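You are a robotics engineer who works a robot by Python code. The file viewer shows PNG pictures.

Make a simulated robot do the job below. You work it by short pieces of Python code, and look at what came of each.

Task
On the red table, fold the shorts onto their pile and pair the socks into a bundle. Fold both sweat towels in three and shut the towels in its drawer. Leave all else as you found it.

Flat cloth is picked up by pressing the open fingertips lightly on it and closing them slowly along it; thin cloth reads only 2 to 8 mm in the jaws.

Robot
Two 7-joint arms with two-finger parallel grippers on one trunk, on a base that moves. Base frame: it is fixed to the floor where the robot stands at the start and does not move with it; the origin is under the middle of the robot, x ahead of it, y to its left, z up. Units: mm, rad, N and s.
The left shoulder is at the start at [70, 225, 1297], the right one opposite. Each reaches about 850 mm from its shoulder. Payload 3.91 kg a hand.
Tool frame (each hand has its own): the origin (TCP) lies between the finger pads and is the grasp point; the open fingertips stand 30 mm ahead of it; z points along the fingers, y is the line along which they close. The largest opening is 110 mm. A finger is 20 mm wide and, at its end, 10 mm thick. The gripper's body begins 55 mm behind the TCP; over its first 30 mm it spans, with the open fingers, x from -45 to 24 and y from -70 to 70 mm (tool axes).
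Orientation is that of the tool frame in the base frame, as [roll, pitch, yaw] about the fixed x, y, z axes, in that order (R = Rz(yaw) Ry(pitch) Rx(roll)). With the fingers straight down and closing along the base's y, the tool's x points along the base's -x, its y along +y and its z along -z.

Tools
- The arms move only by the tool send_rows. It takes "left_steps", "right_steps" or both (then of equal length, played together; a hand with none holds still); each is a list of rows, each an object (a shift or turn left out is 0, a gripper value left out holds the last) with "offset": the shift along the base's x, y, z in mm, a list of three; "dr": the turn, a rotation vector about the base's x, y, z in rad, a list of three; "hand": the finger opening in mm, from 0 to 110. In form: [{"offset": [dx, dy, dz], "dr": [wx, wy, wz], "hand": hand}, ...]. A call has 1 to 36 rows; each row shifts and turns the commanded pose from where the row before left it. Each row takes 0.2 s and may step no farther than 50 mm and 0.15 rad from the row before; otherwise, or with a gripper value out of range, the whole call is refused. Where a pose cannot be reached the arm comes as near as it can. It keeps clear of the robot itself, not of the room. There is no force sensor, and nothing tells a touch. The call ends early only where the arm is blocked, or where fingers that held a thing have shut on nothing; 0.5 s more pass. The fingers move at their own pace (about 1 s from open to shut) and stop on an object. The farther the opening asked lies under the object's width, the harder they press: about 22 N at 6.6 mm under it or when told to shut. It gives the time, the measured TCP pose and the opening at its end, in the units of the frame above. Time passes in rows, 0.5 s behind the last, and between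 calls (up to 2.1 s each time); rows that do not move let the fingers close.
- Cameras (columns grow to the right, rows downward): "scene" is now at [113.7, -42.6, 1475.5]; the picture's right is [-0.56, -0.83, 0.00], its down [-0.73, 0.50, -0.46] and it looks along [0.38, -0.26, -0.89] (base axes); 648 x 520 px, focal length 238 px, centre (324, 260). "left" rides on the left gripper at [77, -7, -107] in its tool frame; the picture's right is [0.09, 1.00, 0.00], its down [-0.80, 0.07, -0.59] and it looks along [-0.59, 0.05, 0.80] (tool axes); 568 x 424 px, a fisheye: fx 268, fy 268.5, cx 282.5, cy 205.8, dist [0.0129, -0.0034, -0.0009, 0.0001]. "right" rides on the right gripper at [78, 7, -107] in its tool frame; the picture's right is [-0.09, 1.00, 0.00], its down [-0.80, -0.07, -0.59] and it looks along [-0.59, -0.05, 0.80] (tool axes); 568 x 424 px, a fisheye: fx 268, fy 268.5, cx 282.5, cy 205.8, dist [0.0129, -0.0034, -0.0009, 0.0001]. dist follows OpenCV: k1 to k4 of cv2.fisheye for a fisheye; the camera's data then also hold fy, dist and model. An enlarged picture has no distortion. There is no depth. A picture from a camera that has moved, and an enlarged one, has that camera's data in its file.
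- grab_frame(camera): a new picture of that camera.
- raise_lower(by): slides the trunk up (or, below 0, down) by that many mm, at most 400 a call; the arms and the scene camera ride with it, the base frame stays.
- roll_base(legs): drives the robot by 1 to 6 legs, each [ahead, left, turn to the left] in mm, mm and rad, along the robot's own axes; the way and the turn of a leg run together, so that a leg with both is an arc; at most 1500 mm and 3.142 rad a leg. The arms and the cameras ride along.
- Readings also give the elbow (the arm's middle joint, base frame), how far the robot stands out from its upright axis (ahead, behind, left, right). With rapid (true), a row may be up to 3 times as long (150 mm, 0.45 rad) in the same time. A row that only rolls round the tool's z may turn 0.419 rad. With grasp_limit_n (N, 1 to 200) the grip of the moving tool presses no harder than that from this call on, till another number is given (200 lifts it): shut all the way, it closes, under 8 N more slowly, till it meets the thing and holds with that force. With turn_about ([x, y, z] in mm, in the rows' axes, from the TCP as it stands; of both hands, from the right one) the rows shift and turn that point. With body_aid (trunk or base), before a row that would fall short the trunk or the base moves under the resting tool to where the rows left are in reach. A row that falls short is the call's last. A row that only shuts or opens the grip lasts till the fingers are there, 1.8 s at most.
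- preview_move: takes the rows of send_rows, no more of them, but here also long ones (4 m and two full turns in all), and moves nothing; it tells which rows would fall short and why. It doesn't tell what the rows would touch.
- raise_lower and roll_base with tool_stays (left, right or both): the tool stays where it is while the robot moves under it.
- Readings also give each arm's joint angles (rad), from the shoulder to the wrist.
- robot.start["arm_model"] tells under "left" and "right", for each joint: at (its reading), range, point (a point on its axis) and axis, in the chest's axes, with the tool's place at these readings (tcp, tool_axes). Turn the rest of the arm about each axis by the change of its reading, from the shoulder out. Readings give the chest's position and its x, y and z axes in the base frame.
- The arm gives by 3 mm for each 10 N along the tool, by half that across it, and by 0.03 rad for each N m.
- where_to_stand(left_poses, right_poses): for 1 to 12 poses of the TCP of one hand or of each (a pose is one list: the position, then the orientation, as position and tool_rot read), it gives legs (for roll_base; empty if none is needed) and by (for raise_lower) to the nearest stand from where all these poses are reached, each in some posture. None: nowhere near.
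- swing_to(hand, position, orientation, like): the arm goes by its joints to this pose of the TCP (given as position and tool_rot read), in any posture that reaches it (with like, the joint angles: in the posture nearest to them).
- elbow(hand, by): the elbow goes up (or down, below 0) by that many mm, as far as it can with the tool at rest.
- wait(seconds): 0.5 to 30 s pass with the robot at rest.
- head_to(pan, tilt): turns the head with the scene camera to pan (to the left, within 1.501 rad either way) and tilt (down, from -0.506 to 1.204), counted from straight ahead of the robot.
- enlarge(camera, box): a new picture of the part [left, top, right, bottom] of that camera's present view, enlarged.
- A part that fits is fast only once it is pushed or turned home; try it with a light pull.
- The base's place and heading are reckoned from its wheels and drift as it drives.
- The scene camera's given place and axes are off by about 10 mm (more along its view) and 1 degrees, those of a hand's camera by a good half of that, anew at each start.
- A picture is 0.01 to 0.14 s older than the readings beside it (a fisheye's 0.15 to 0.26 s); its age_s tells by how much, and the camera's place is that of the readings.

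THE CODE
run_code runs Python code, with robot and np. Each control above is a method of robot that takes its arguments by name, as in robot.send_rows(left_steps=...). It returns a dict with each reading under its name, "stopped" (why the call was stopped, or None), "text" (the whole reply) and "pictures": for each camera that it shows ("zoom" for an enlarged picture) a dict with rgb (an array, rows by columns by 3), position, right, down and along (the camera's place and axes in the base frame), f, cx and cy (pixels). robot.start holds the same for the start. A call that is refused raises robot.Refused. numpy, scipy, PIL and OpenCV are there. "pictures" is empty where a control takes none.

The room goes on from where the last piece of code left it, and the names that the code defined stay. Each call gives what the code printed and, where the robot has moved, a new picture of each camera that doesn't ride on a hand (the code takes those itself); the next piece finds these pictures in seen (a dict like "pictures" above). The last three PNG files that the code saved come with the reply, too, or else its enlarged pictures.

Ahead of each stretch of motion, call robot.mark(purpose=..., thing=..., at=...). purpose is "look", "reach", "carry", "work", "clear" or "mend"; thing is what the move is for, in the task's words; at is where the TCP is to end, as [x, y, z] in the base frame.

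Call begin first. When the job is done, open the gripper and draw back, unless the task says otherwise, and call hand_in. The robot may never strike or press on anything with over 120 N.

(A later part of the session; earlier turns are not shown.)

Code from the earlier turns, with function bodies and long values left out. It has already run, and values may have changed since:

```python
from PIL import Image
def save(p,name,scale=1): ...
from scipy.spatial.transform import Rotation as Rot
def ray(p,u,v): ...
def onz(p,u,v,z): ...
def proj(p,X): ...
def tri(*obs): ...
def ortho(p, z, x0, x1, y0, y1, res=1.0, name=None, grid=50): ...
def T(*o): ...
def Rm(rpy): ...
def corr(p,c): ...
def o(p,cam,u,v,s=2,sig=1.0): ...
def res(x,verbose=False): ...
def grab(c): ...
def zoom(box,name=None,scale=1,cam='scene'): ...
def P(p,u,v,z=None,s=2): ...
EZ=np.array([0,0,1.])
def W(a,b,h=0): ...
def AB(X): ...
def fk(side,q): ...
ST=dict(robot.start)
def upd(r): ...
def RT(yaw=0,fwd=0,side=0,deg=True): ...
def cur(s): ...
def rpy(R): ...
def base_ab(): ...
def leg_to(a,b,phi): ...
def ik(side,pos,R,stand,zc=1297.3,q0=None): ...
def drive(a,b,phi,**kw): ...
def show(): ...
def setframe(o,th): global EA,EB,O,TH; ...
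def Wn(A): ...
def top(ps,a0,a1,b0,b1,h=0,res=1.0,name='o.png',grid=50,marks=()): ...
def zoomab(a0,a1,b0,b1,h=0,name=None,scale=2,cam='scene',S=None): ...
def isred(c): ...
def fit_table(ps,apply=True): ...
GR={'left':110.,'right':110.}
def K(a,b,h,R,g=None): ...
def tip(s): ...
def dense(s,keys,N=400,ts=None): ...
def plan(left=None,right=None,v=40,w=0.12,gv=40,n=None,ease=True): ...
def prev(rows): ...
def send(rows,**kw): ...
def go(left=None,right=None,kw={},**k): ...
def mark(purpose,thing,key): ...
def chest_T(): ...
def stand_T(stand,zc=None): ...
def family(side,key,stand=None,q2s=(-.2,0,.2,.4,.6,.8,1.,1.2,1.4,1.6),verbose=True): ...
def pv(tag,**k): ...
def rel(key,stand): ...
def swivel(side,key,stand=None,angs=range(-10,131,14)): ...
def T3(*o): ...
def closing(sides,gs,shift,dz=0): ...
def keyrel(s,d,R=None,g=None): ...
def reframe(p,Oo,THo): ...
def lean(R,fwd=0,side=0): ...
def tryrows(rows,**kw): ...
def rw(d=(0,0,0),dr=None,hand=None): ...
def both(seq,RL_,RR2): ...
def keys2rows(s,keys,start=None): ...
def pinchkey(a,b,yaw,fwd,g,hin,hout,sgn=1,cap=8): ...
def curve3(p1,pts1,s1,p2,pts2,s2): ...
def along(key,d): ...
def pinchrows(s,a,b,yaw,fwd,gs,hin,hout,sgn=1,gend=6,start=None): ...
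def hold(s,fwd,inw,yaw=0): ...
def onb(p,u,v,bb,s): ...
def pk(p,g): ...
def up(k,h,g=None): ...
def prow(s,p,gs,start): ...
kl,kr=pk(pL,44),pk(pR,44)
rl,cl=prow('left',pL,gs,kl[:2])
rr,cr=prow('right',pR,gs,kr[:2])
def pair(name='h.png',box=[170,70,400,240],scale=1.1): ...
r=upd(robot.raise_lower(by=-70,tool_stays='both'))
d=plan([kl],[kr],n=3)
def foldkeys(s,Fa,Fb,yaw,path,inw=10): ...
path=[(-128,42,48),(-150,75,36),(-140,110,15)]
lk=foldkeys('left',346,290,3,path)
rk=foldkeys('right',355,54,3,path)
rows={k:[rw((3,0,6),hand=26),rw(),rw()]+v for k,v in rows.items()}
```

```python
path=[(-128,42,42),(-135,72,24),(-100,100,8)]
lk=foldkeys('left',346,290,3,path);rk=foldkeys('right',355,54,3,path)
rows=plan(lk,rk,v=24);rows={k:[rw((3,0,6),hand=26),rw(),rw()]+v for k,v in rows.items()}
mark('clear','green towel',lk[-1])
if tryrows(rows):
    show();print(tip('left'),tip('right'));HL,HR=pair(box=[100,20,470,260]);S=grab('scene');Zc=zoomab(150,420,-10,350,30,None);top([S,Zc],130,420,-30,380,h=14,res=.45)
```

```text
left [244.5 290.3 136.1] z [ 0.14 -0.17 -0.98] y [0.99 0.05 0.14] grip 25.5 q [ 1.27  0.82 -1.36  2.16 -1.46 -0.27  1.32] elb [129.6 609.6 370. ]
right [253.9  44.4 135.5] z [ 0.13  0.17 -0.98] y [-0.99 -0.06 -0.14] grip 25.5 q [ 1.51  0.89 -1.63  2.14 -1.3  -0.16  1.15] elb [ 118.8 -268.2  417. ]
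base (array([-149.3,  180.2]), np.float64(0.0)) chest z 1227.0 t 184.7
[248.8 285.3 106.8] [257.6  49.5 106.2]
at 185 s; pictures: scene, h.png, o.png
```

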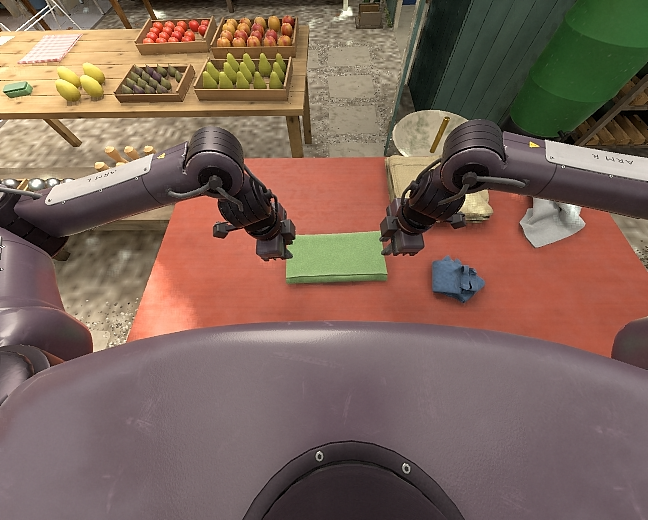

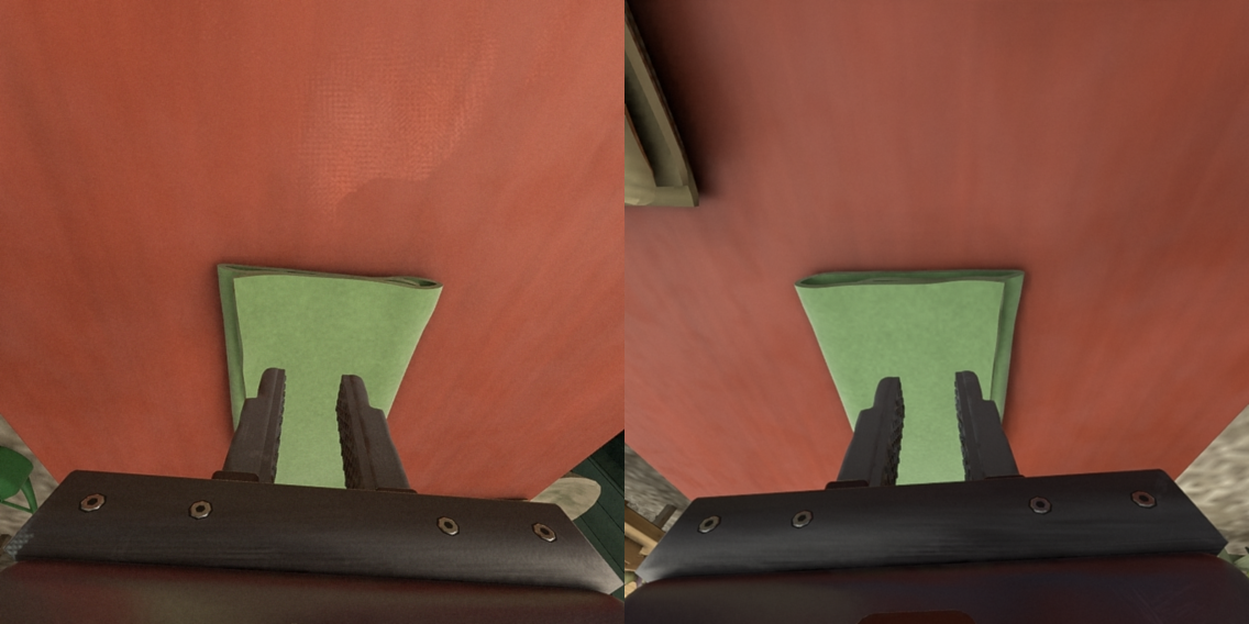

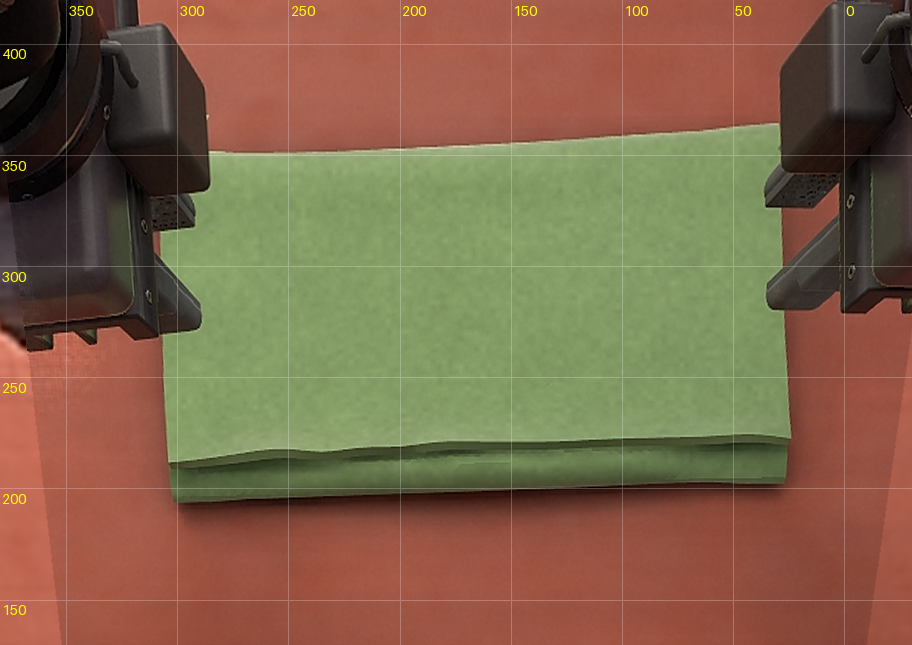

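```python
mark('reach','grey towel',W(200,-450,106))
drive(-205,-440,0)
S=grab('scene');Za=zoomab(60,740,-150,500);Zb=zoomab(60,740,-740,-300);fit_table([S,Za,Zb]);show()
Ws=zoomab(290,690,-640,-330,50,'z1.png',2);top([S,Zb,Ws],280,700,-680,-300,h=5,res=.4)
WL=zoomab(300,660,-600,-360,40,None,1,'left');WR=zoomab(300,660,-600,-360,40,None,1,'right');save(np.hstack([WL['rgb'],WR['rgb']]),'h.png',1.3)
```

```text
drive None (array([-209.2, -453.2]), np.float64(-0.1))
table shift [-1.5192 -5.7572  0.0112] [(19, 9, -3.4), (85, 85, -0.0), (25, 24, 0.9), (57, 52, 0.5)]
left [ 184.7 -332.3  135.3] z [ 0.15 -0.17 -0.97] y [0.99 0.05 0.14] grip 25.5 q [ 1.27  0.82 -1.36  2.16 -1.46 -0.28  1.32] elb [ 69.9 -13.9 370. ]
right [ 193.6 -577.9  135. ] z [ 0.13  0.17 -0.98] y [-0.99 -0.06 -0.14] grip 25.5 q [ 1.51  0.89 -1.63  2.14 -1.3  -0.16  1.15] elb [  57.5 -891.1  416. ]
base (array([-212.7, -445. ]), np.float64(-0.7)) chest z 1227.0 t 188.5
at 189 s; pictures: scene, z1.png, o.png, h.png
```

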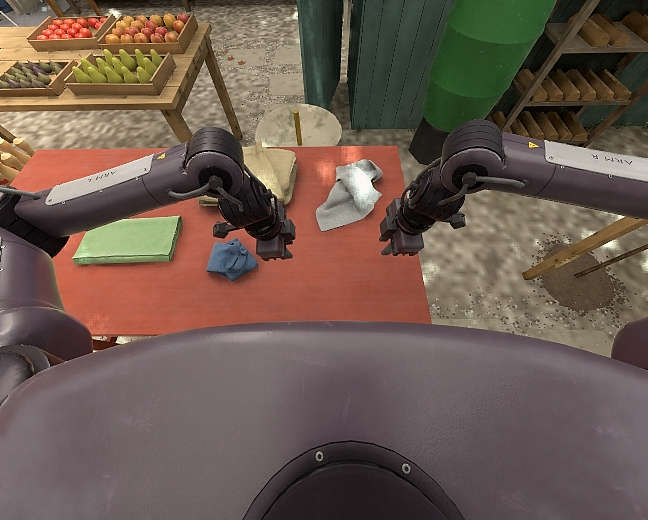

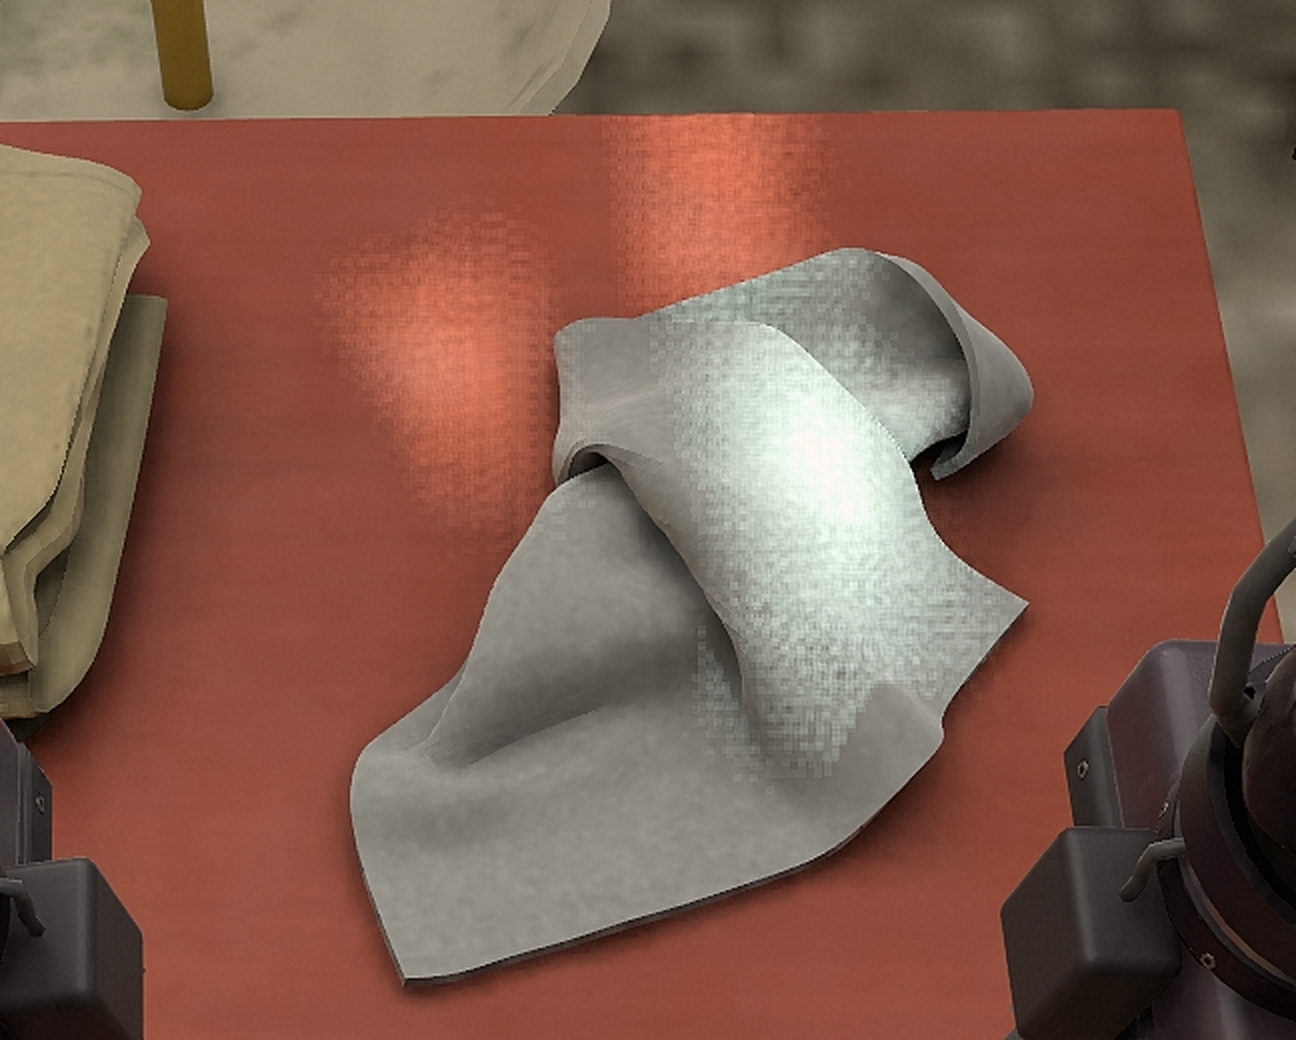

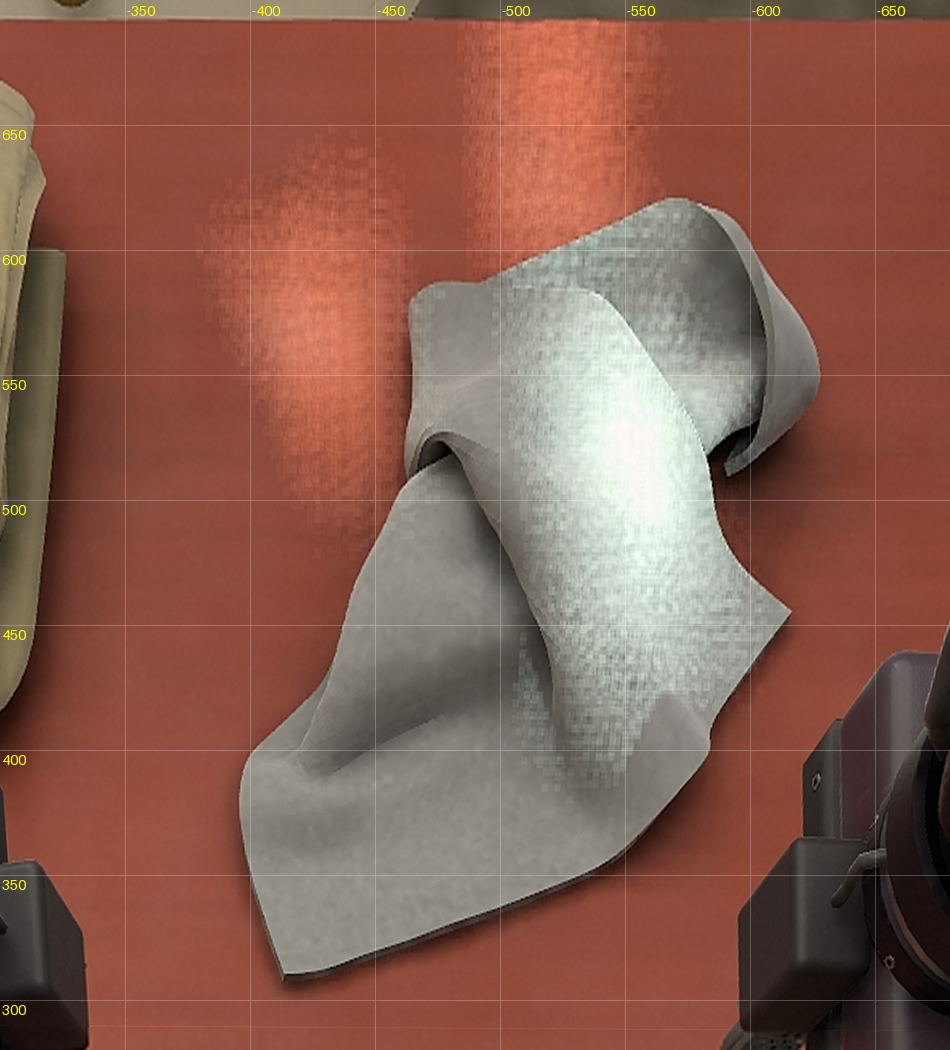

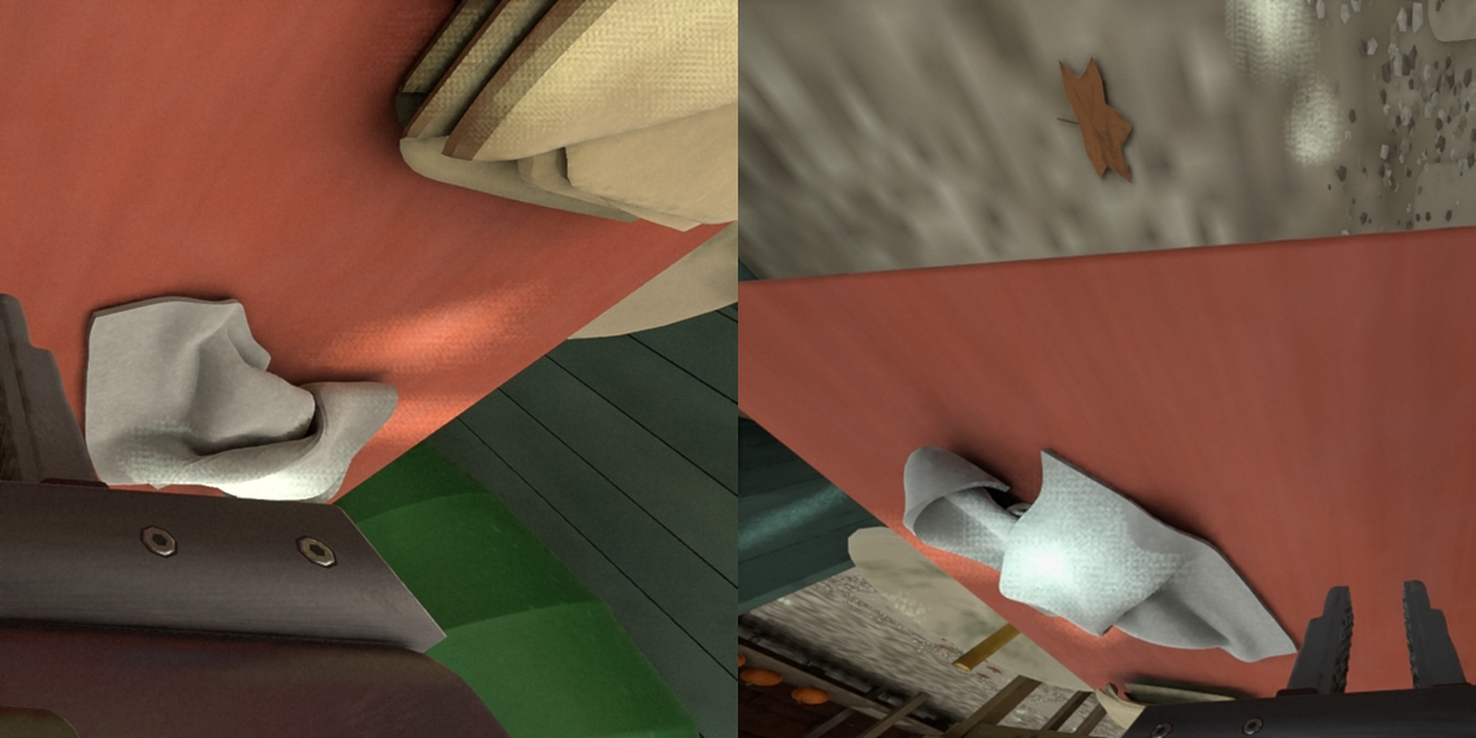

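```python
def pinchkey(a,b,yaw,fwd,g,hin,hout,sgn=1,cap=8):
    t=min(cap,np.degrees(np.arcsin((hin-hout)/(g+10))));R=RT(yaw,fwd,-sgn*t)
    c=W(a,b,hin+10*abs(np.sin(np.radians(fwd))))+sgn*R[:,1]*g/2+EZ*(-5*np.sin(np.radians(t)))
    return (c-30*R[:,2],R,None)
print('G1',T3((Ws,405,978,2),(WL,93,318,1.3)),'G2',T3((Ws,1029,603,2),(WR,1043-738,450,1.3)))
pL=dict(a=343.5,b=-431,yaw=-118,fwd=4,hin=2.8,hout=-1.0,sgn=-1);pR=dict(a=457,b=-580,yaw=186,fwd=-12,hin=2.8,hout=-1.0,sgn=1)
kl,kr=pk(pL,42),pk(pR,42)
mark('reach','grey towel',kl)
rows=plan([K(290,-405,90,RT(-108,8),42),up(kl,28,42)],[K(390,-620,105,lean(RT(160),14),42),up(kr,40,42)],v=45,w=.14)
def tops(L,R,cl,cr,h=5,half=45,name='o3.png'):
    top([L],cl[0]-half,cl[0]+half,cl[1]-half,cl[1]+half,h=h,res=half/240,name='/tmp/o.png',grid=10);top([R],cr[0]-half,cr[0]+half,cr[1]-half,cr[1]+half,h=h,res=half/240,name='/tmp/o2.png',grid=10)
    a=Image.open('/tmp/o.png');b=Image.open('/tmp/o2.png');c=Image.new('RGB',(a.width*2+10,a.height));c.paste(a,(0,0));c.paste(b,(a.width+10,0));c.save(name)
if tryrows(rows):
    show();print(tip('left'),tip('right'));HL,HR=pair(box=[140,50,430,250]);tops(HL,HR,(325,-421),(454,-598))
```

```text
G1 (array([ 307.9, -413.5,    8.3]), [0.5, 0.5]) G2 (array([ 451.9, -615.2,    8.2]), [0.6, 0.6])
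left [ 324.  -419.1   59. ] z [ 0.03 -0.09 -1.  ] y [ 0.88 -0.47  0.07] grip 42.6 q [ 1.58  0.22 -1.95  1.31 -1.11  0.11  0.63] elb [ 155.6 -173.5  424. ]
right [ 453.1 -605.3   71.3] z [ 0.2   0.09 -0.98] y [ 0.11 -0.99 -0.07] grip 41.4 q [ 1.58  0.31 -2.02  0.93 -0.99  0.22 -0.96] elb [ 146.6 -744.6  423. ]
base (array([-212.6, -445.4]), np.float64(-0.7)) chest z 1225.3 t 192.5
[ 325.1 -421.8   29.1] [ 458.9 -602.5   42. ]
at 192 s; pictures: scene, o.png, o2.png, o3.png
```

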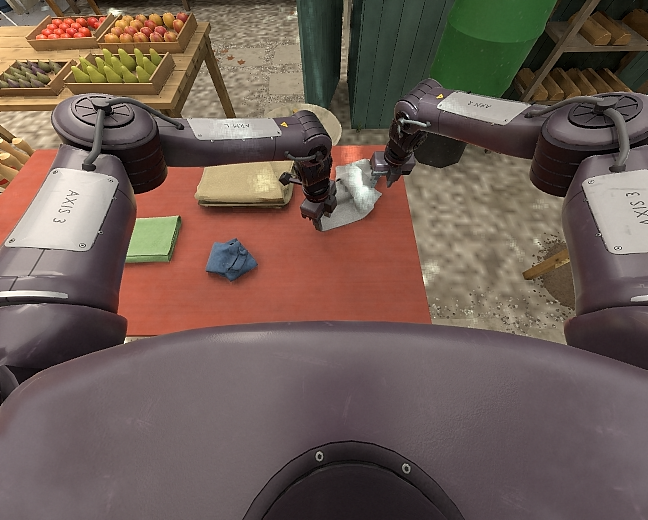

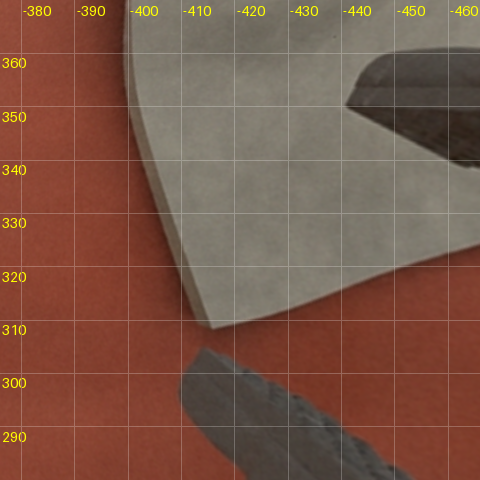

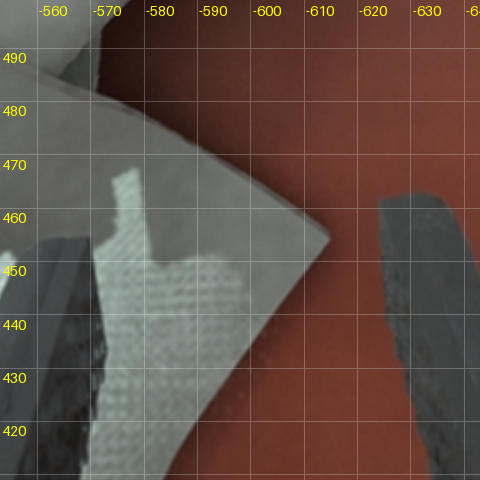

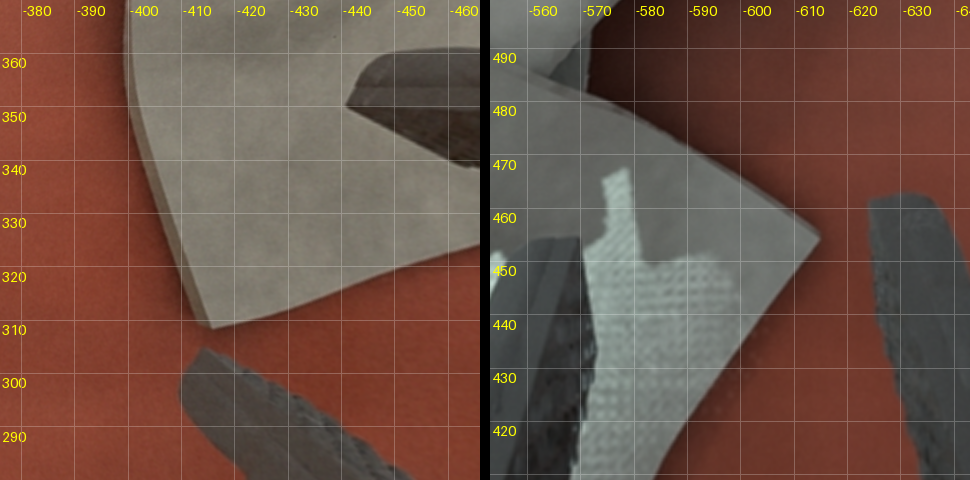

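```python
pL=dict(a=343,b=-432.5,yaw=-118,fwd=4,hin=2.8,hout=-1.0,sgn=-1);pR=dict(a=453,b=-579.5,yaw=186,fwd=-12,hin=2.8,hout=-1.0,sgn=1)
kl,kr=pk(pL,42),pk(pR,42);gs=[36,30,25,19,14,0]
rl,cl=prow('left',pL,gs,kl[:2]);rr,cr=prow('right',pR,gs,kr[:2]);d=plan([kl],[kr],n=4)
mark('work','grey towel',cl)
tryrows({'left_steps':d['left_steps']+rl+[rw()],'right_steps':d['right_steps']+rr+[rw()]});print(tip('left'),tip('right'),ST['left_grip_width'],ST['right_grip_width'])
HL,HR=pair(box=[170,70,400,240])
```

```text
[ 339.8 -431.6    5.8] [ 453.6 -583.6    7.1] 6.1 5.3
at 196 s; pictures: scene, h.png
```

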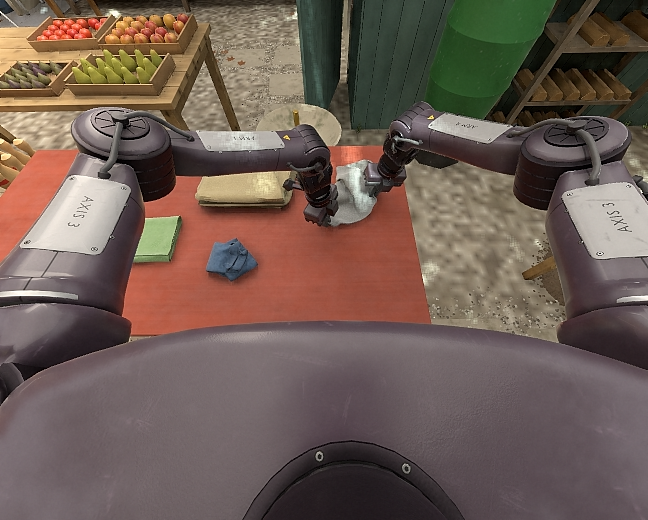

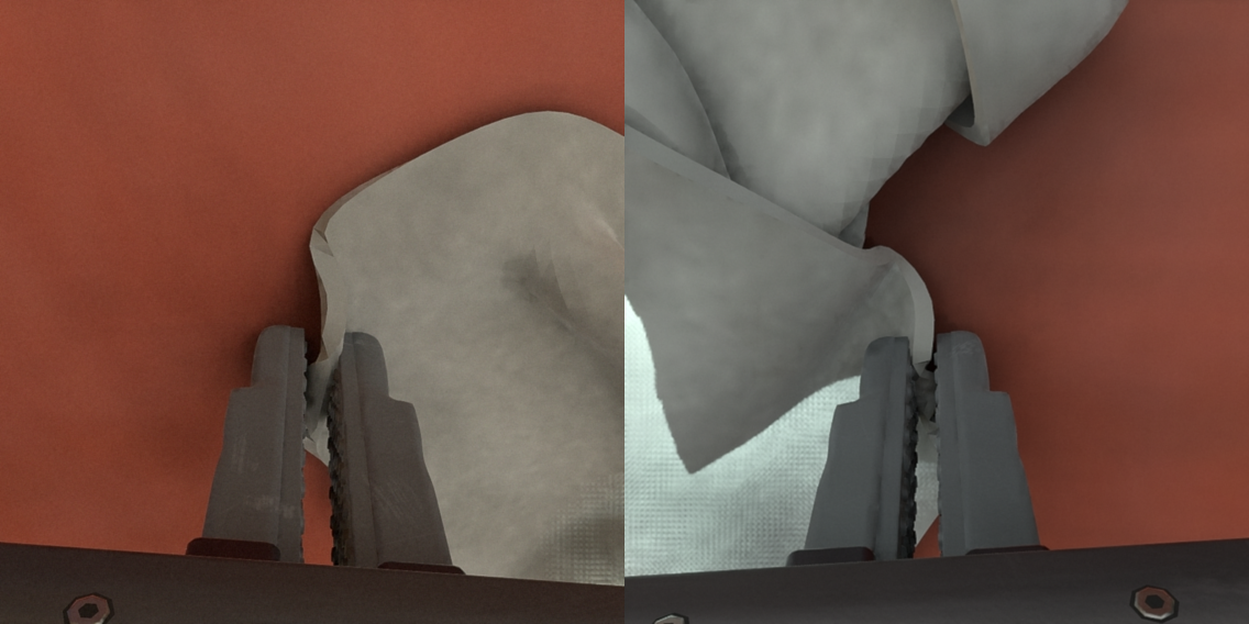

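```python
fw,inw=55,36
lk=[K(345,-428,60,RT(-116,8)),K(365,-420,170,hold('left',8,20,-14)),K(380,-416,320,hold('left',34,inw,-3)),K(380,-415,470,hold('left',fw,inw))]
rk=[K(450,-588,60,RT(176,-6)),K(425,-610,170,hold('right',8,14,42)),K(390,-622,320,hold('right',34,inw,8)),K(380,-623,470,hold('right',fw,inw))]
mark('work','grey towel',lk[-1])
if tryrows(plan(lk,rk,v=30)):
    show();print(tip('left'),tip('right'))
    HL,HR=pair(box=[40,0,530,300],scale=1.2);Zc=zoomab(330,430,-720,-330,480,'z1.png',1.8)
```

```text
left [ 361.  -397.4  481.3] z [ 0.66 -0.6  -0.46] y [ 0.58 -0.    0.82] grip 5.7 q [ 1.95  0.87 -1.42  1.91 -0.88 -0.04  0.84] elb [ 51.7  -3.1 509. ]
right [ 359.7 -639.7  481.5] z [ 0.66  0.59 -0.46] y [-0.57 -0.   -0.82] grip 2.7 q [ 1.74  1.19 -1.17  1.88 -0.98  0.18  0.55] elb [ -20.6 -940.9  460. ]
base (array([-212.7, -445.2]), np.float64(-0.7)) chest z 1226.4 t 200.6
[ 380.7 -415.4  467.5] [ 379.6 -622.   467.6]
at 203 s; pictures: scene, h.png, z1.png
```

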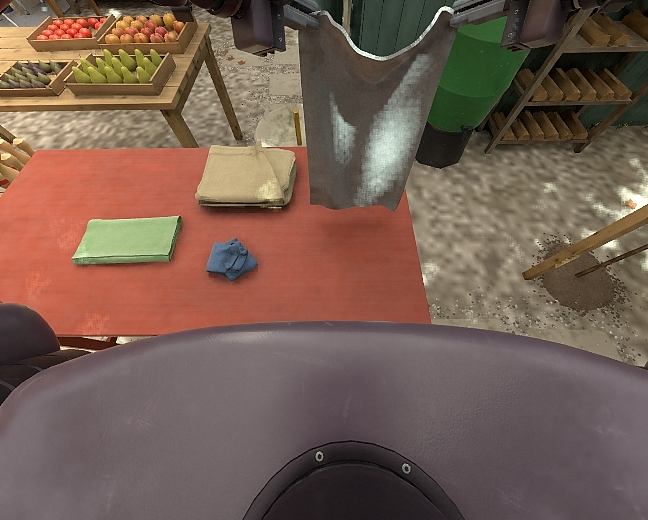

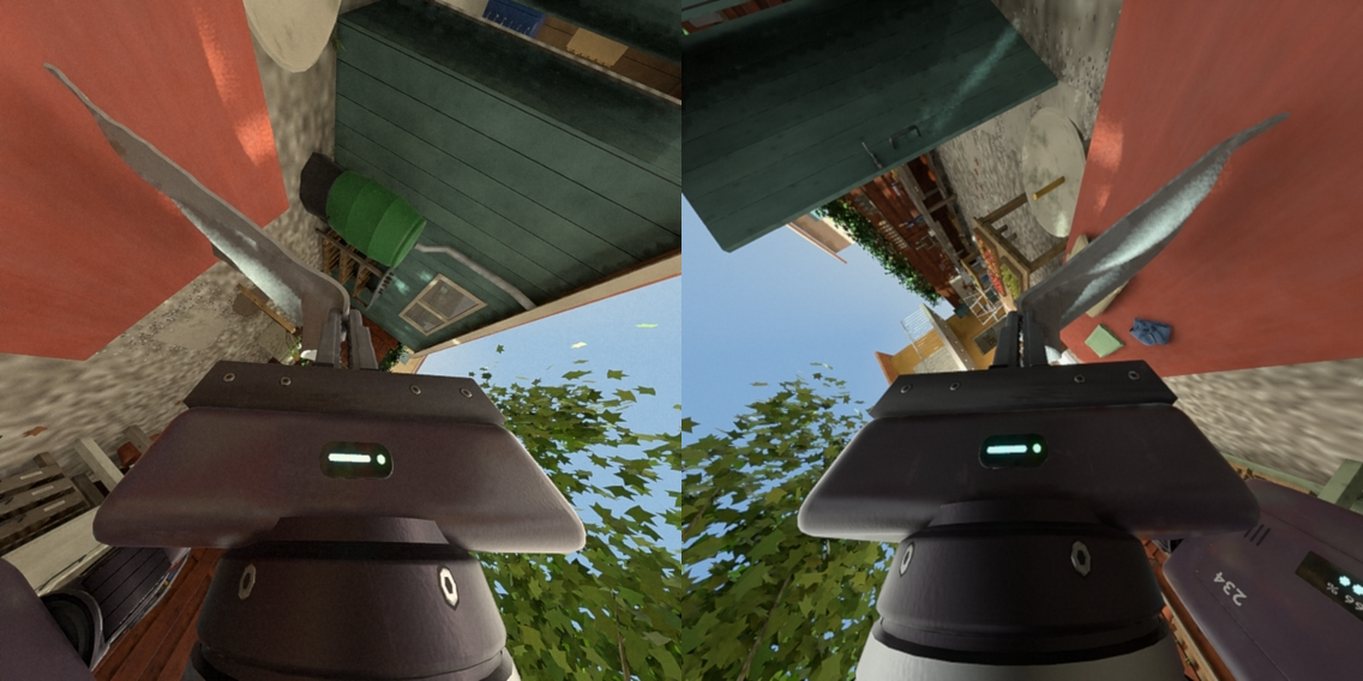

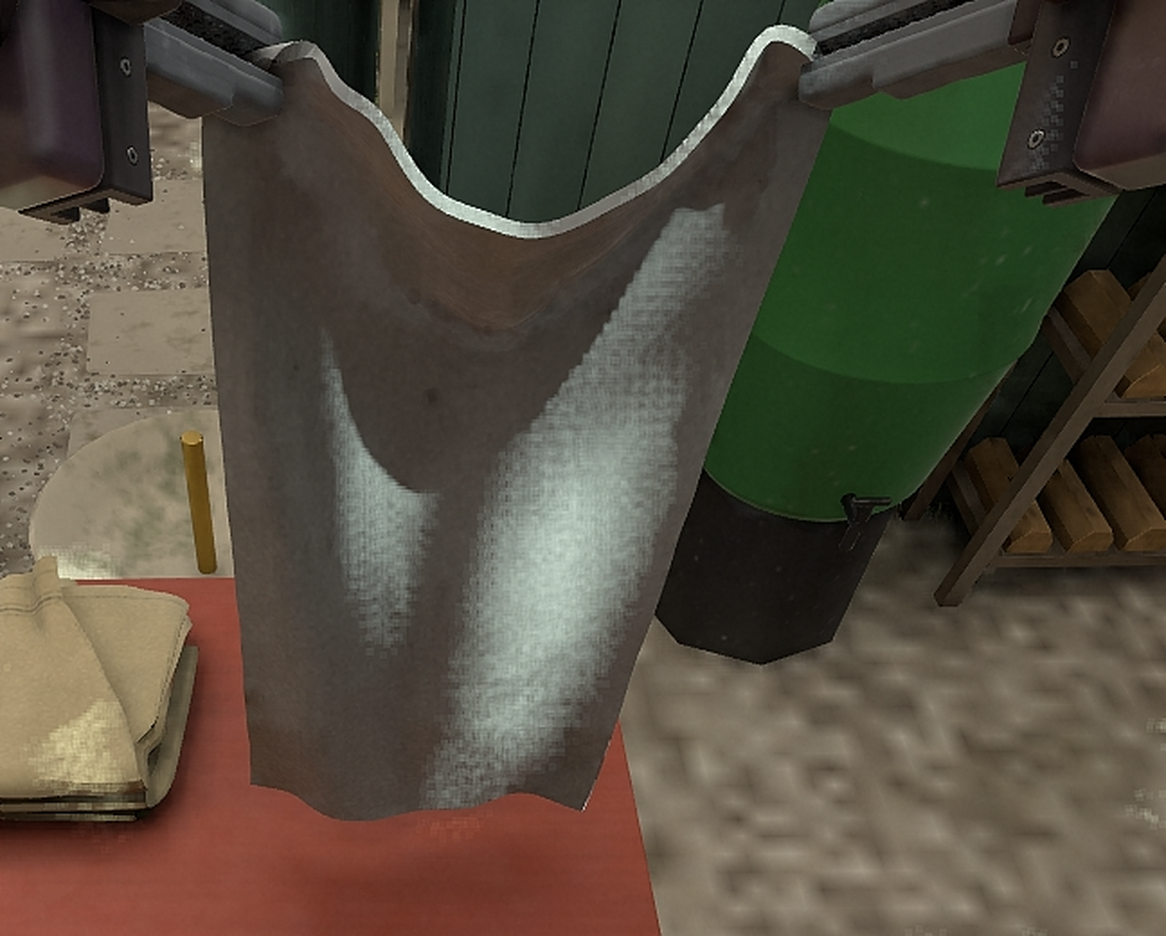

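```python
print(T3((Zc,251,784,1.8),(HL,46,66,1.2)),T3((Zc,585,810,1.8),(HR,1288-681.6,116,1.2)))
print(T3((Zc,530,230,1.8),(HL,308,354,1.2)))
a,b=pair(box=[235,135,335,225],scale=1.1)
Zd=zoom([275,0,345,50],None);Ze=zoom([425,0,495,50],None);save(np.hstack([Zd['rgb'],Ze['rgb']]),'z1.png',1)
```

```text
(array([ 390.6, -381.6,   56.7]), [2.5, 2.5]) (array([ 376.1, -637.3,   46.8]), [4.4, 4.4])
(array([ 340.4, -519.2,  436.4]), [3.8, 3.8])
at 205 s; pictures: h.png, z1.png
```

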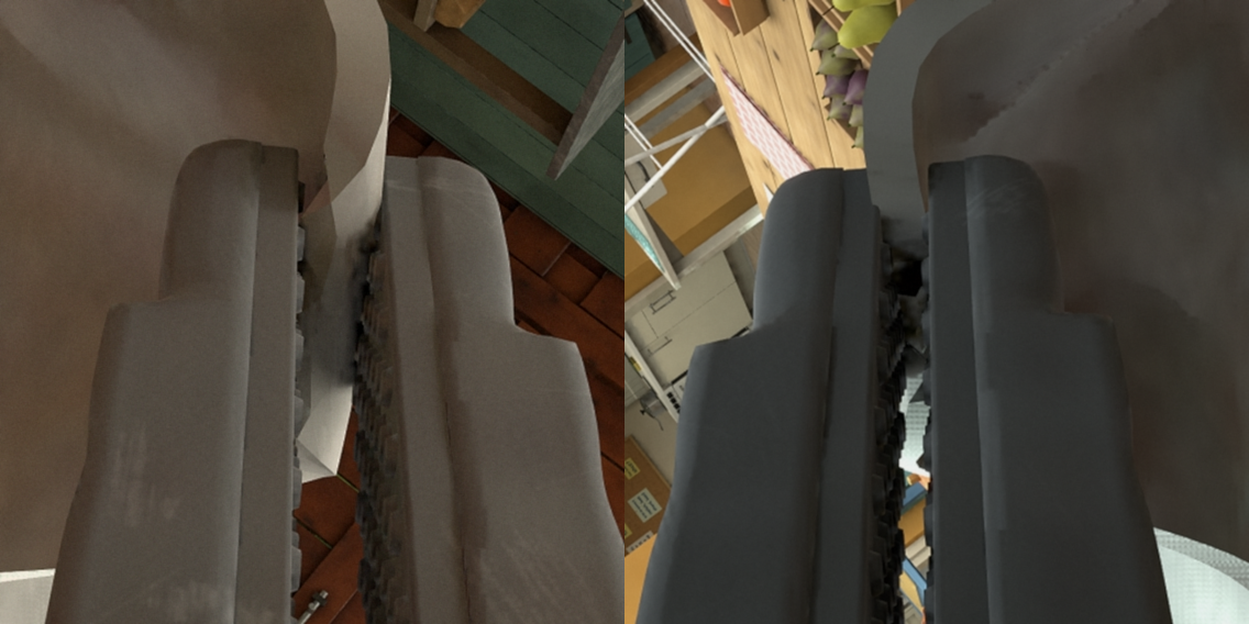

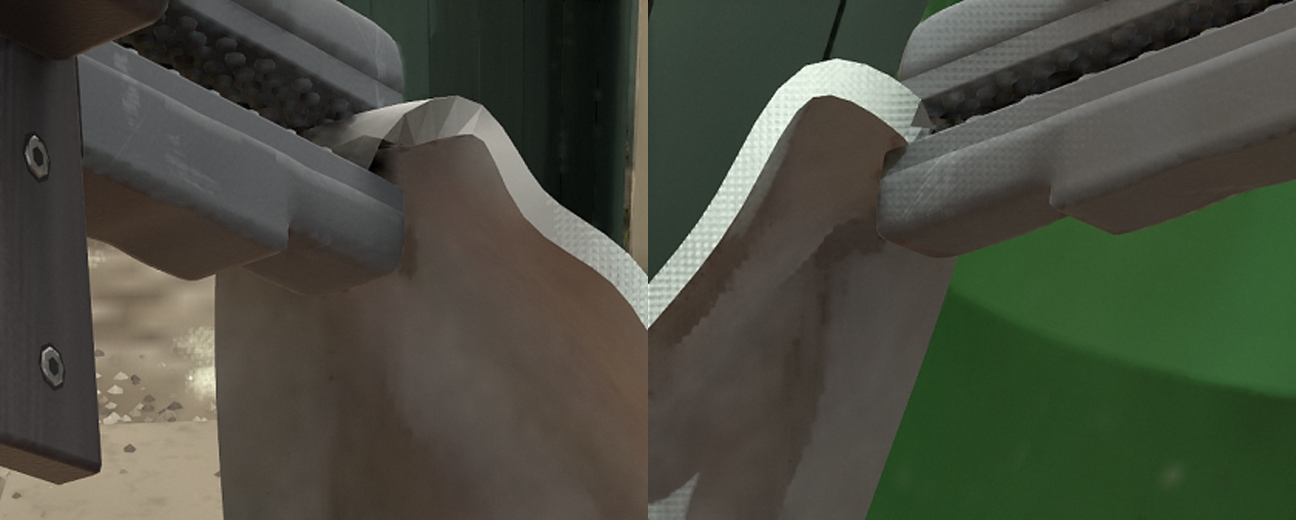

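```python
path=[(470,462,55,36,112),(548,438,55,36,117),(512,402,53,36,118),(445,362,50,36,118),(365,300,45,35,118),(285,232,38,33,118),(205,165,28,30,118),(140,120,17,28,118),(99,100,8,26,118)]
lk=[K(a,-520+w,h,hold('left',f,i)) for a,h,f,i,w in path];rk=[K(a,-520-w,h,hold('right',f,i)) for a,h,f,i,w in path]
rows=plan(lk,rk,v=27);print(len(rows['left_steps']))
mark('work','grey towel',lk[-1])
if tryrows(rows):
    show();S=grab('scene');Zc=zoomab(50,520,-700,-330,30,'z1.png',1.5);top([S,Zc],30,520,-730,-280,h=5,res=.5,marks=[tip('left'),tip('right')])
    HL,HR=pair(box=[40,0,530,300],scale=1.2)
```

```text
28
left [  94.3 -388.4  126.8] z [ 0.12 -0.43 -0.89] y [ 0.99 -0.    0.14] grip 5.7 q [ 1.47  0.94 -1.78  2.44 -0.94 -0.32  1.31] elb [ 51.3  11.2 407. ]
right [  96.5 -650.5  126.1] z [ 0.12  0.44 -0.89] y [-0.99 -0.   -0.14] grip 2.7 q [ 1.12  1.58 -1.44  2.44 -0.94 -0.01  0.74] elb [-130.2 -969.2  426. ]
base (array([-212.6, -445.3]), np.float64(-0.7)) chest z 1227.7 t 212.0
at 212 s; pictures: scene, z1.png, o.png, h.png
```

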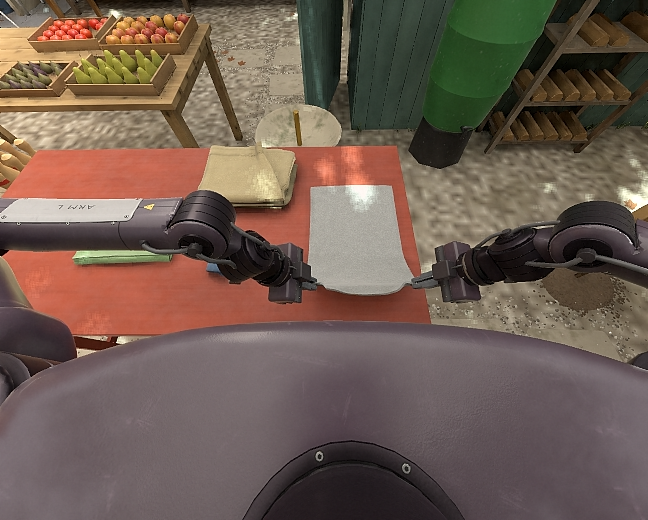

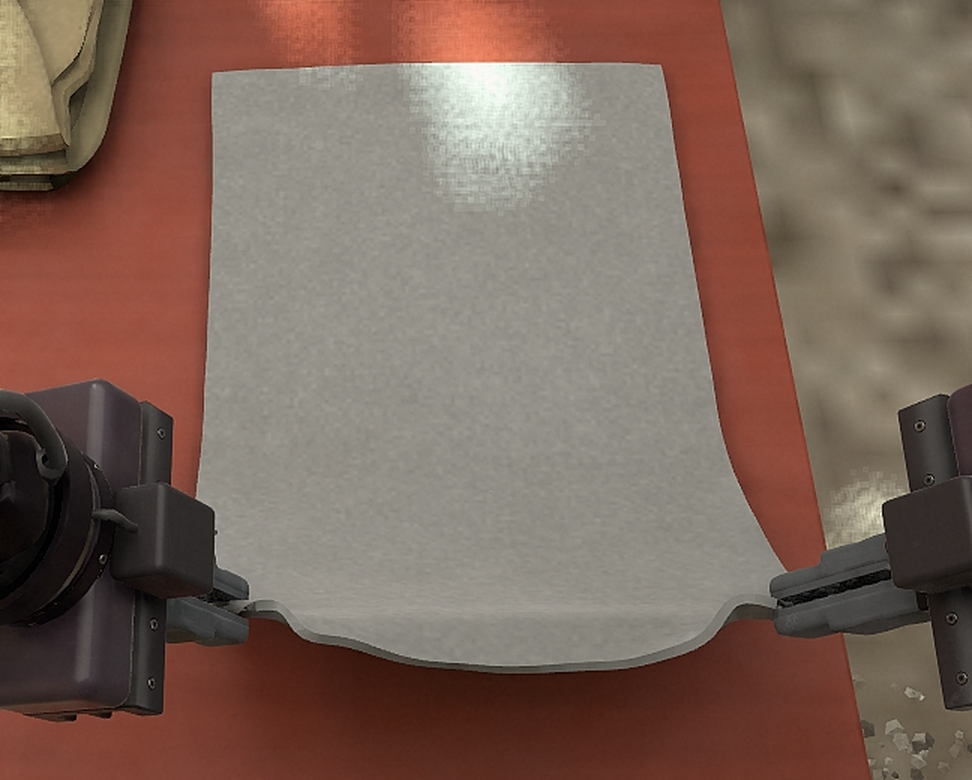

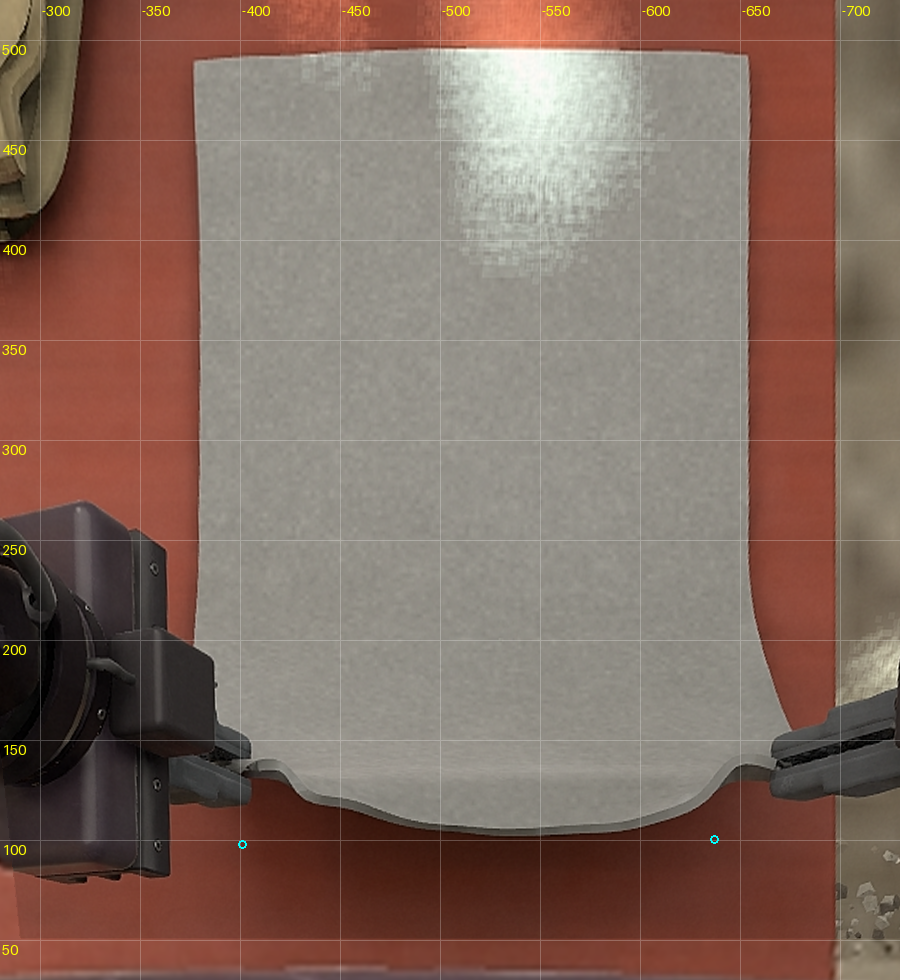

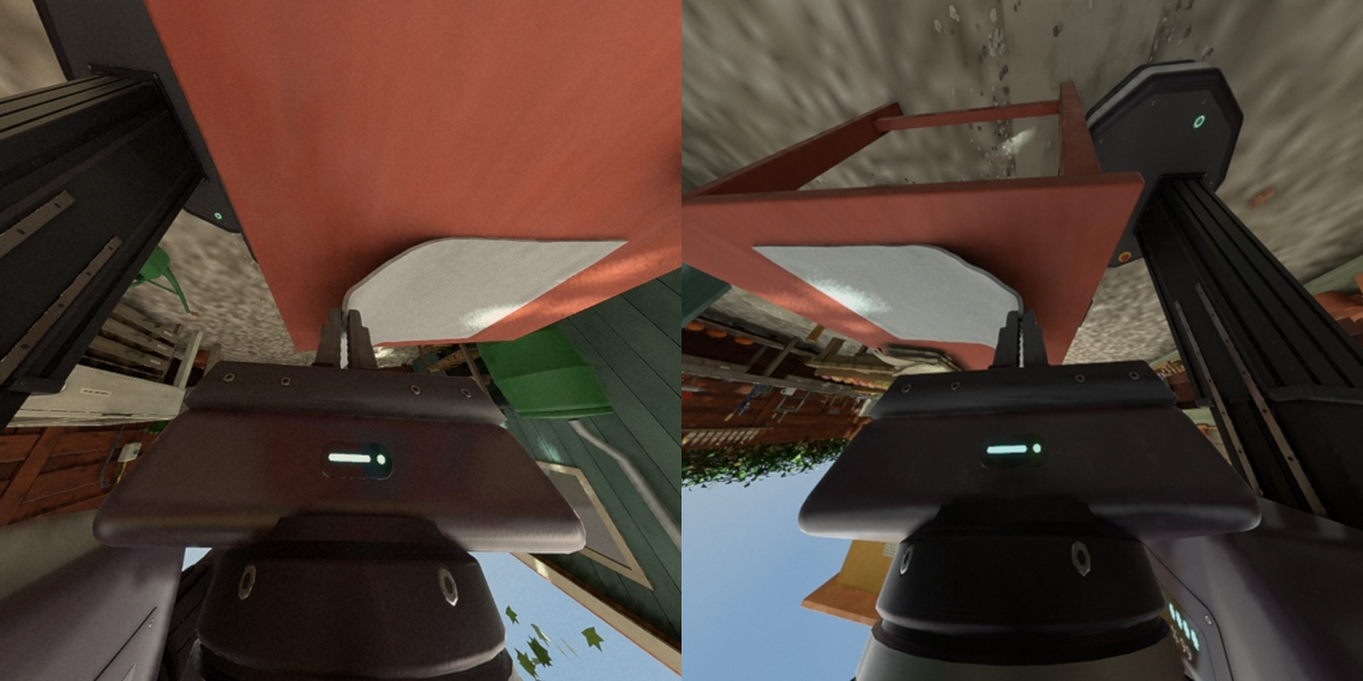

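```python
path=[(72,99,-8,26,119),(51,97,-18,25,120),(100,106,-18,24,121),(160,98,-20,22,121),(222,62,-24,20,121),(269,20,-28,20,121)]
lk=[K(a,-517+w,h,hold('left',f,i)) for a,h,f,i,w in path];rk=[K(a,-517-w,h,hold('right',f,i)) for a,h,f,i,w in path]
r1=plan(lk[:2],rk[:2],v=22)
mark('work','grey towel',lk[-1])
if tryrows(r1):
    S=grab('scene');Zc=zoomab(50,520,-700,-330,30,None);im=top([S,Zc],30,520,-730,-280,h=5,res=.5,marks=[tip('left'),tip('right')],name='/tmp/x.png');print(tip('left'),tip('right'))
    col=im[:,[215,500,735]].astype(int);print([520-.5*np.argmax(~isred(col[:,j])&(abs(col[:,j,0]-col[:,j,2])<25)) for j in range(3)])
```

```text
[  50.9 -397.    97.3] [  51.  -637.4   97.7]
[np.float64(439.0), np.float64(443.5), np.float64(440.0)]
at 214 s; pictures: scene, x.png
```

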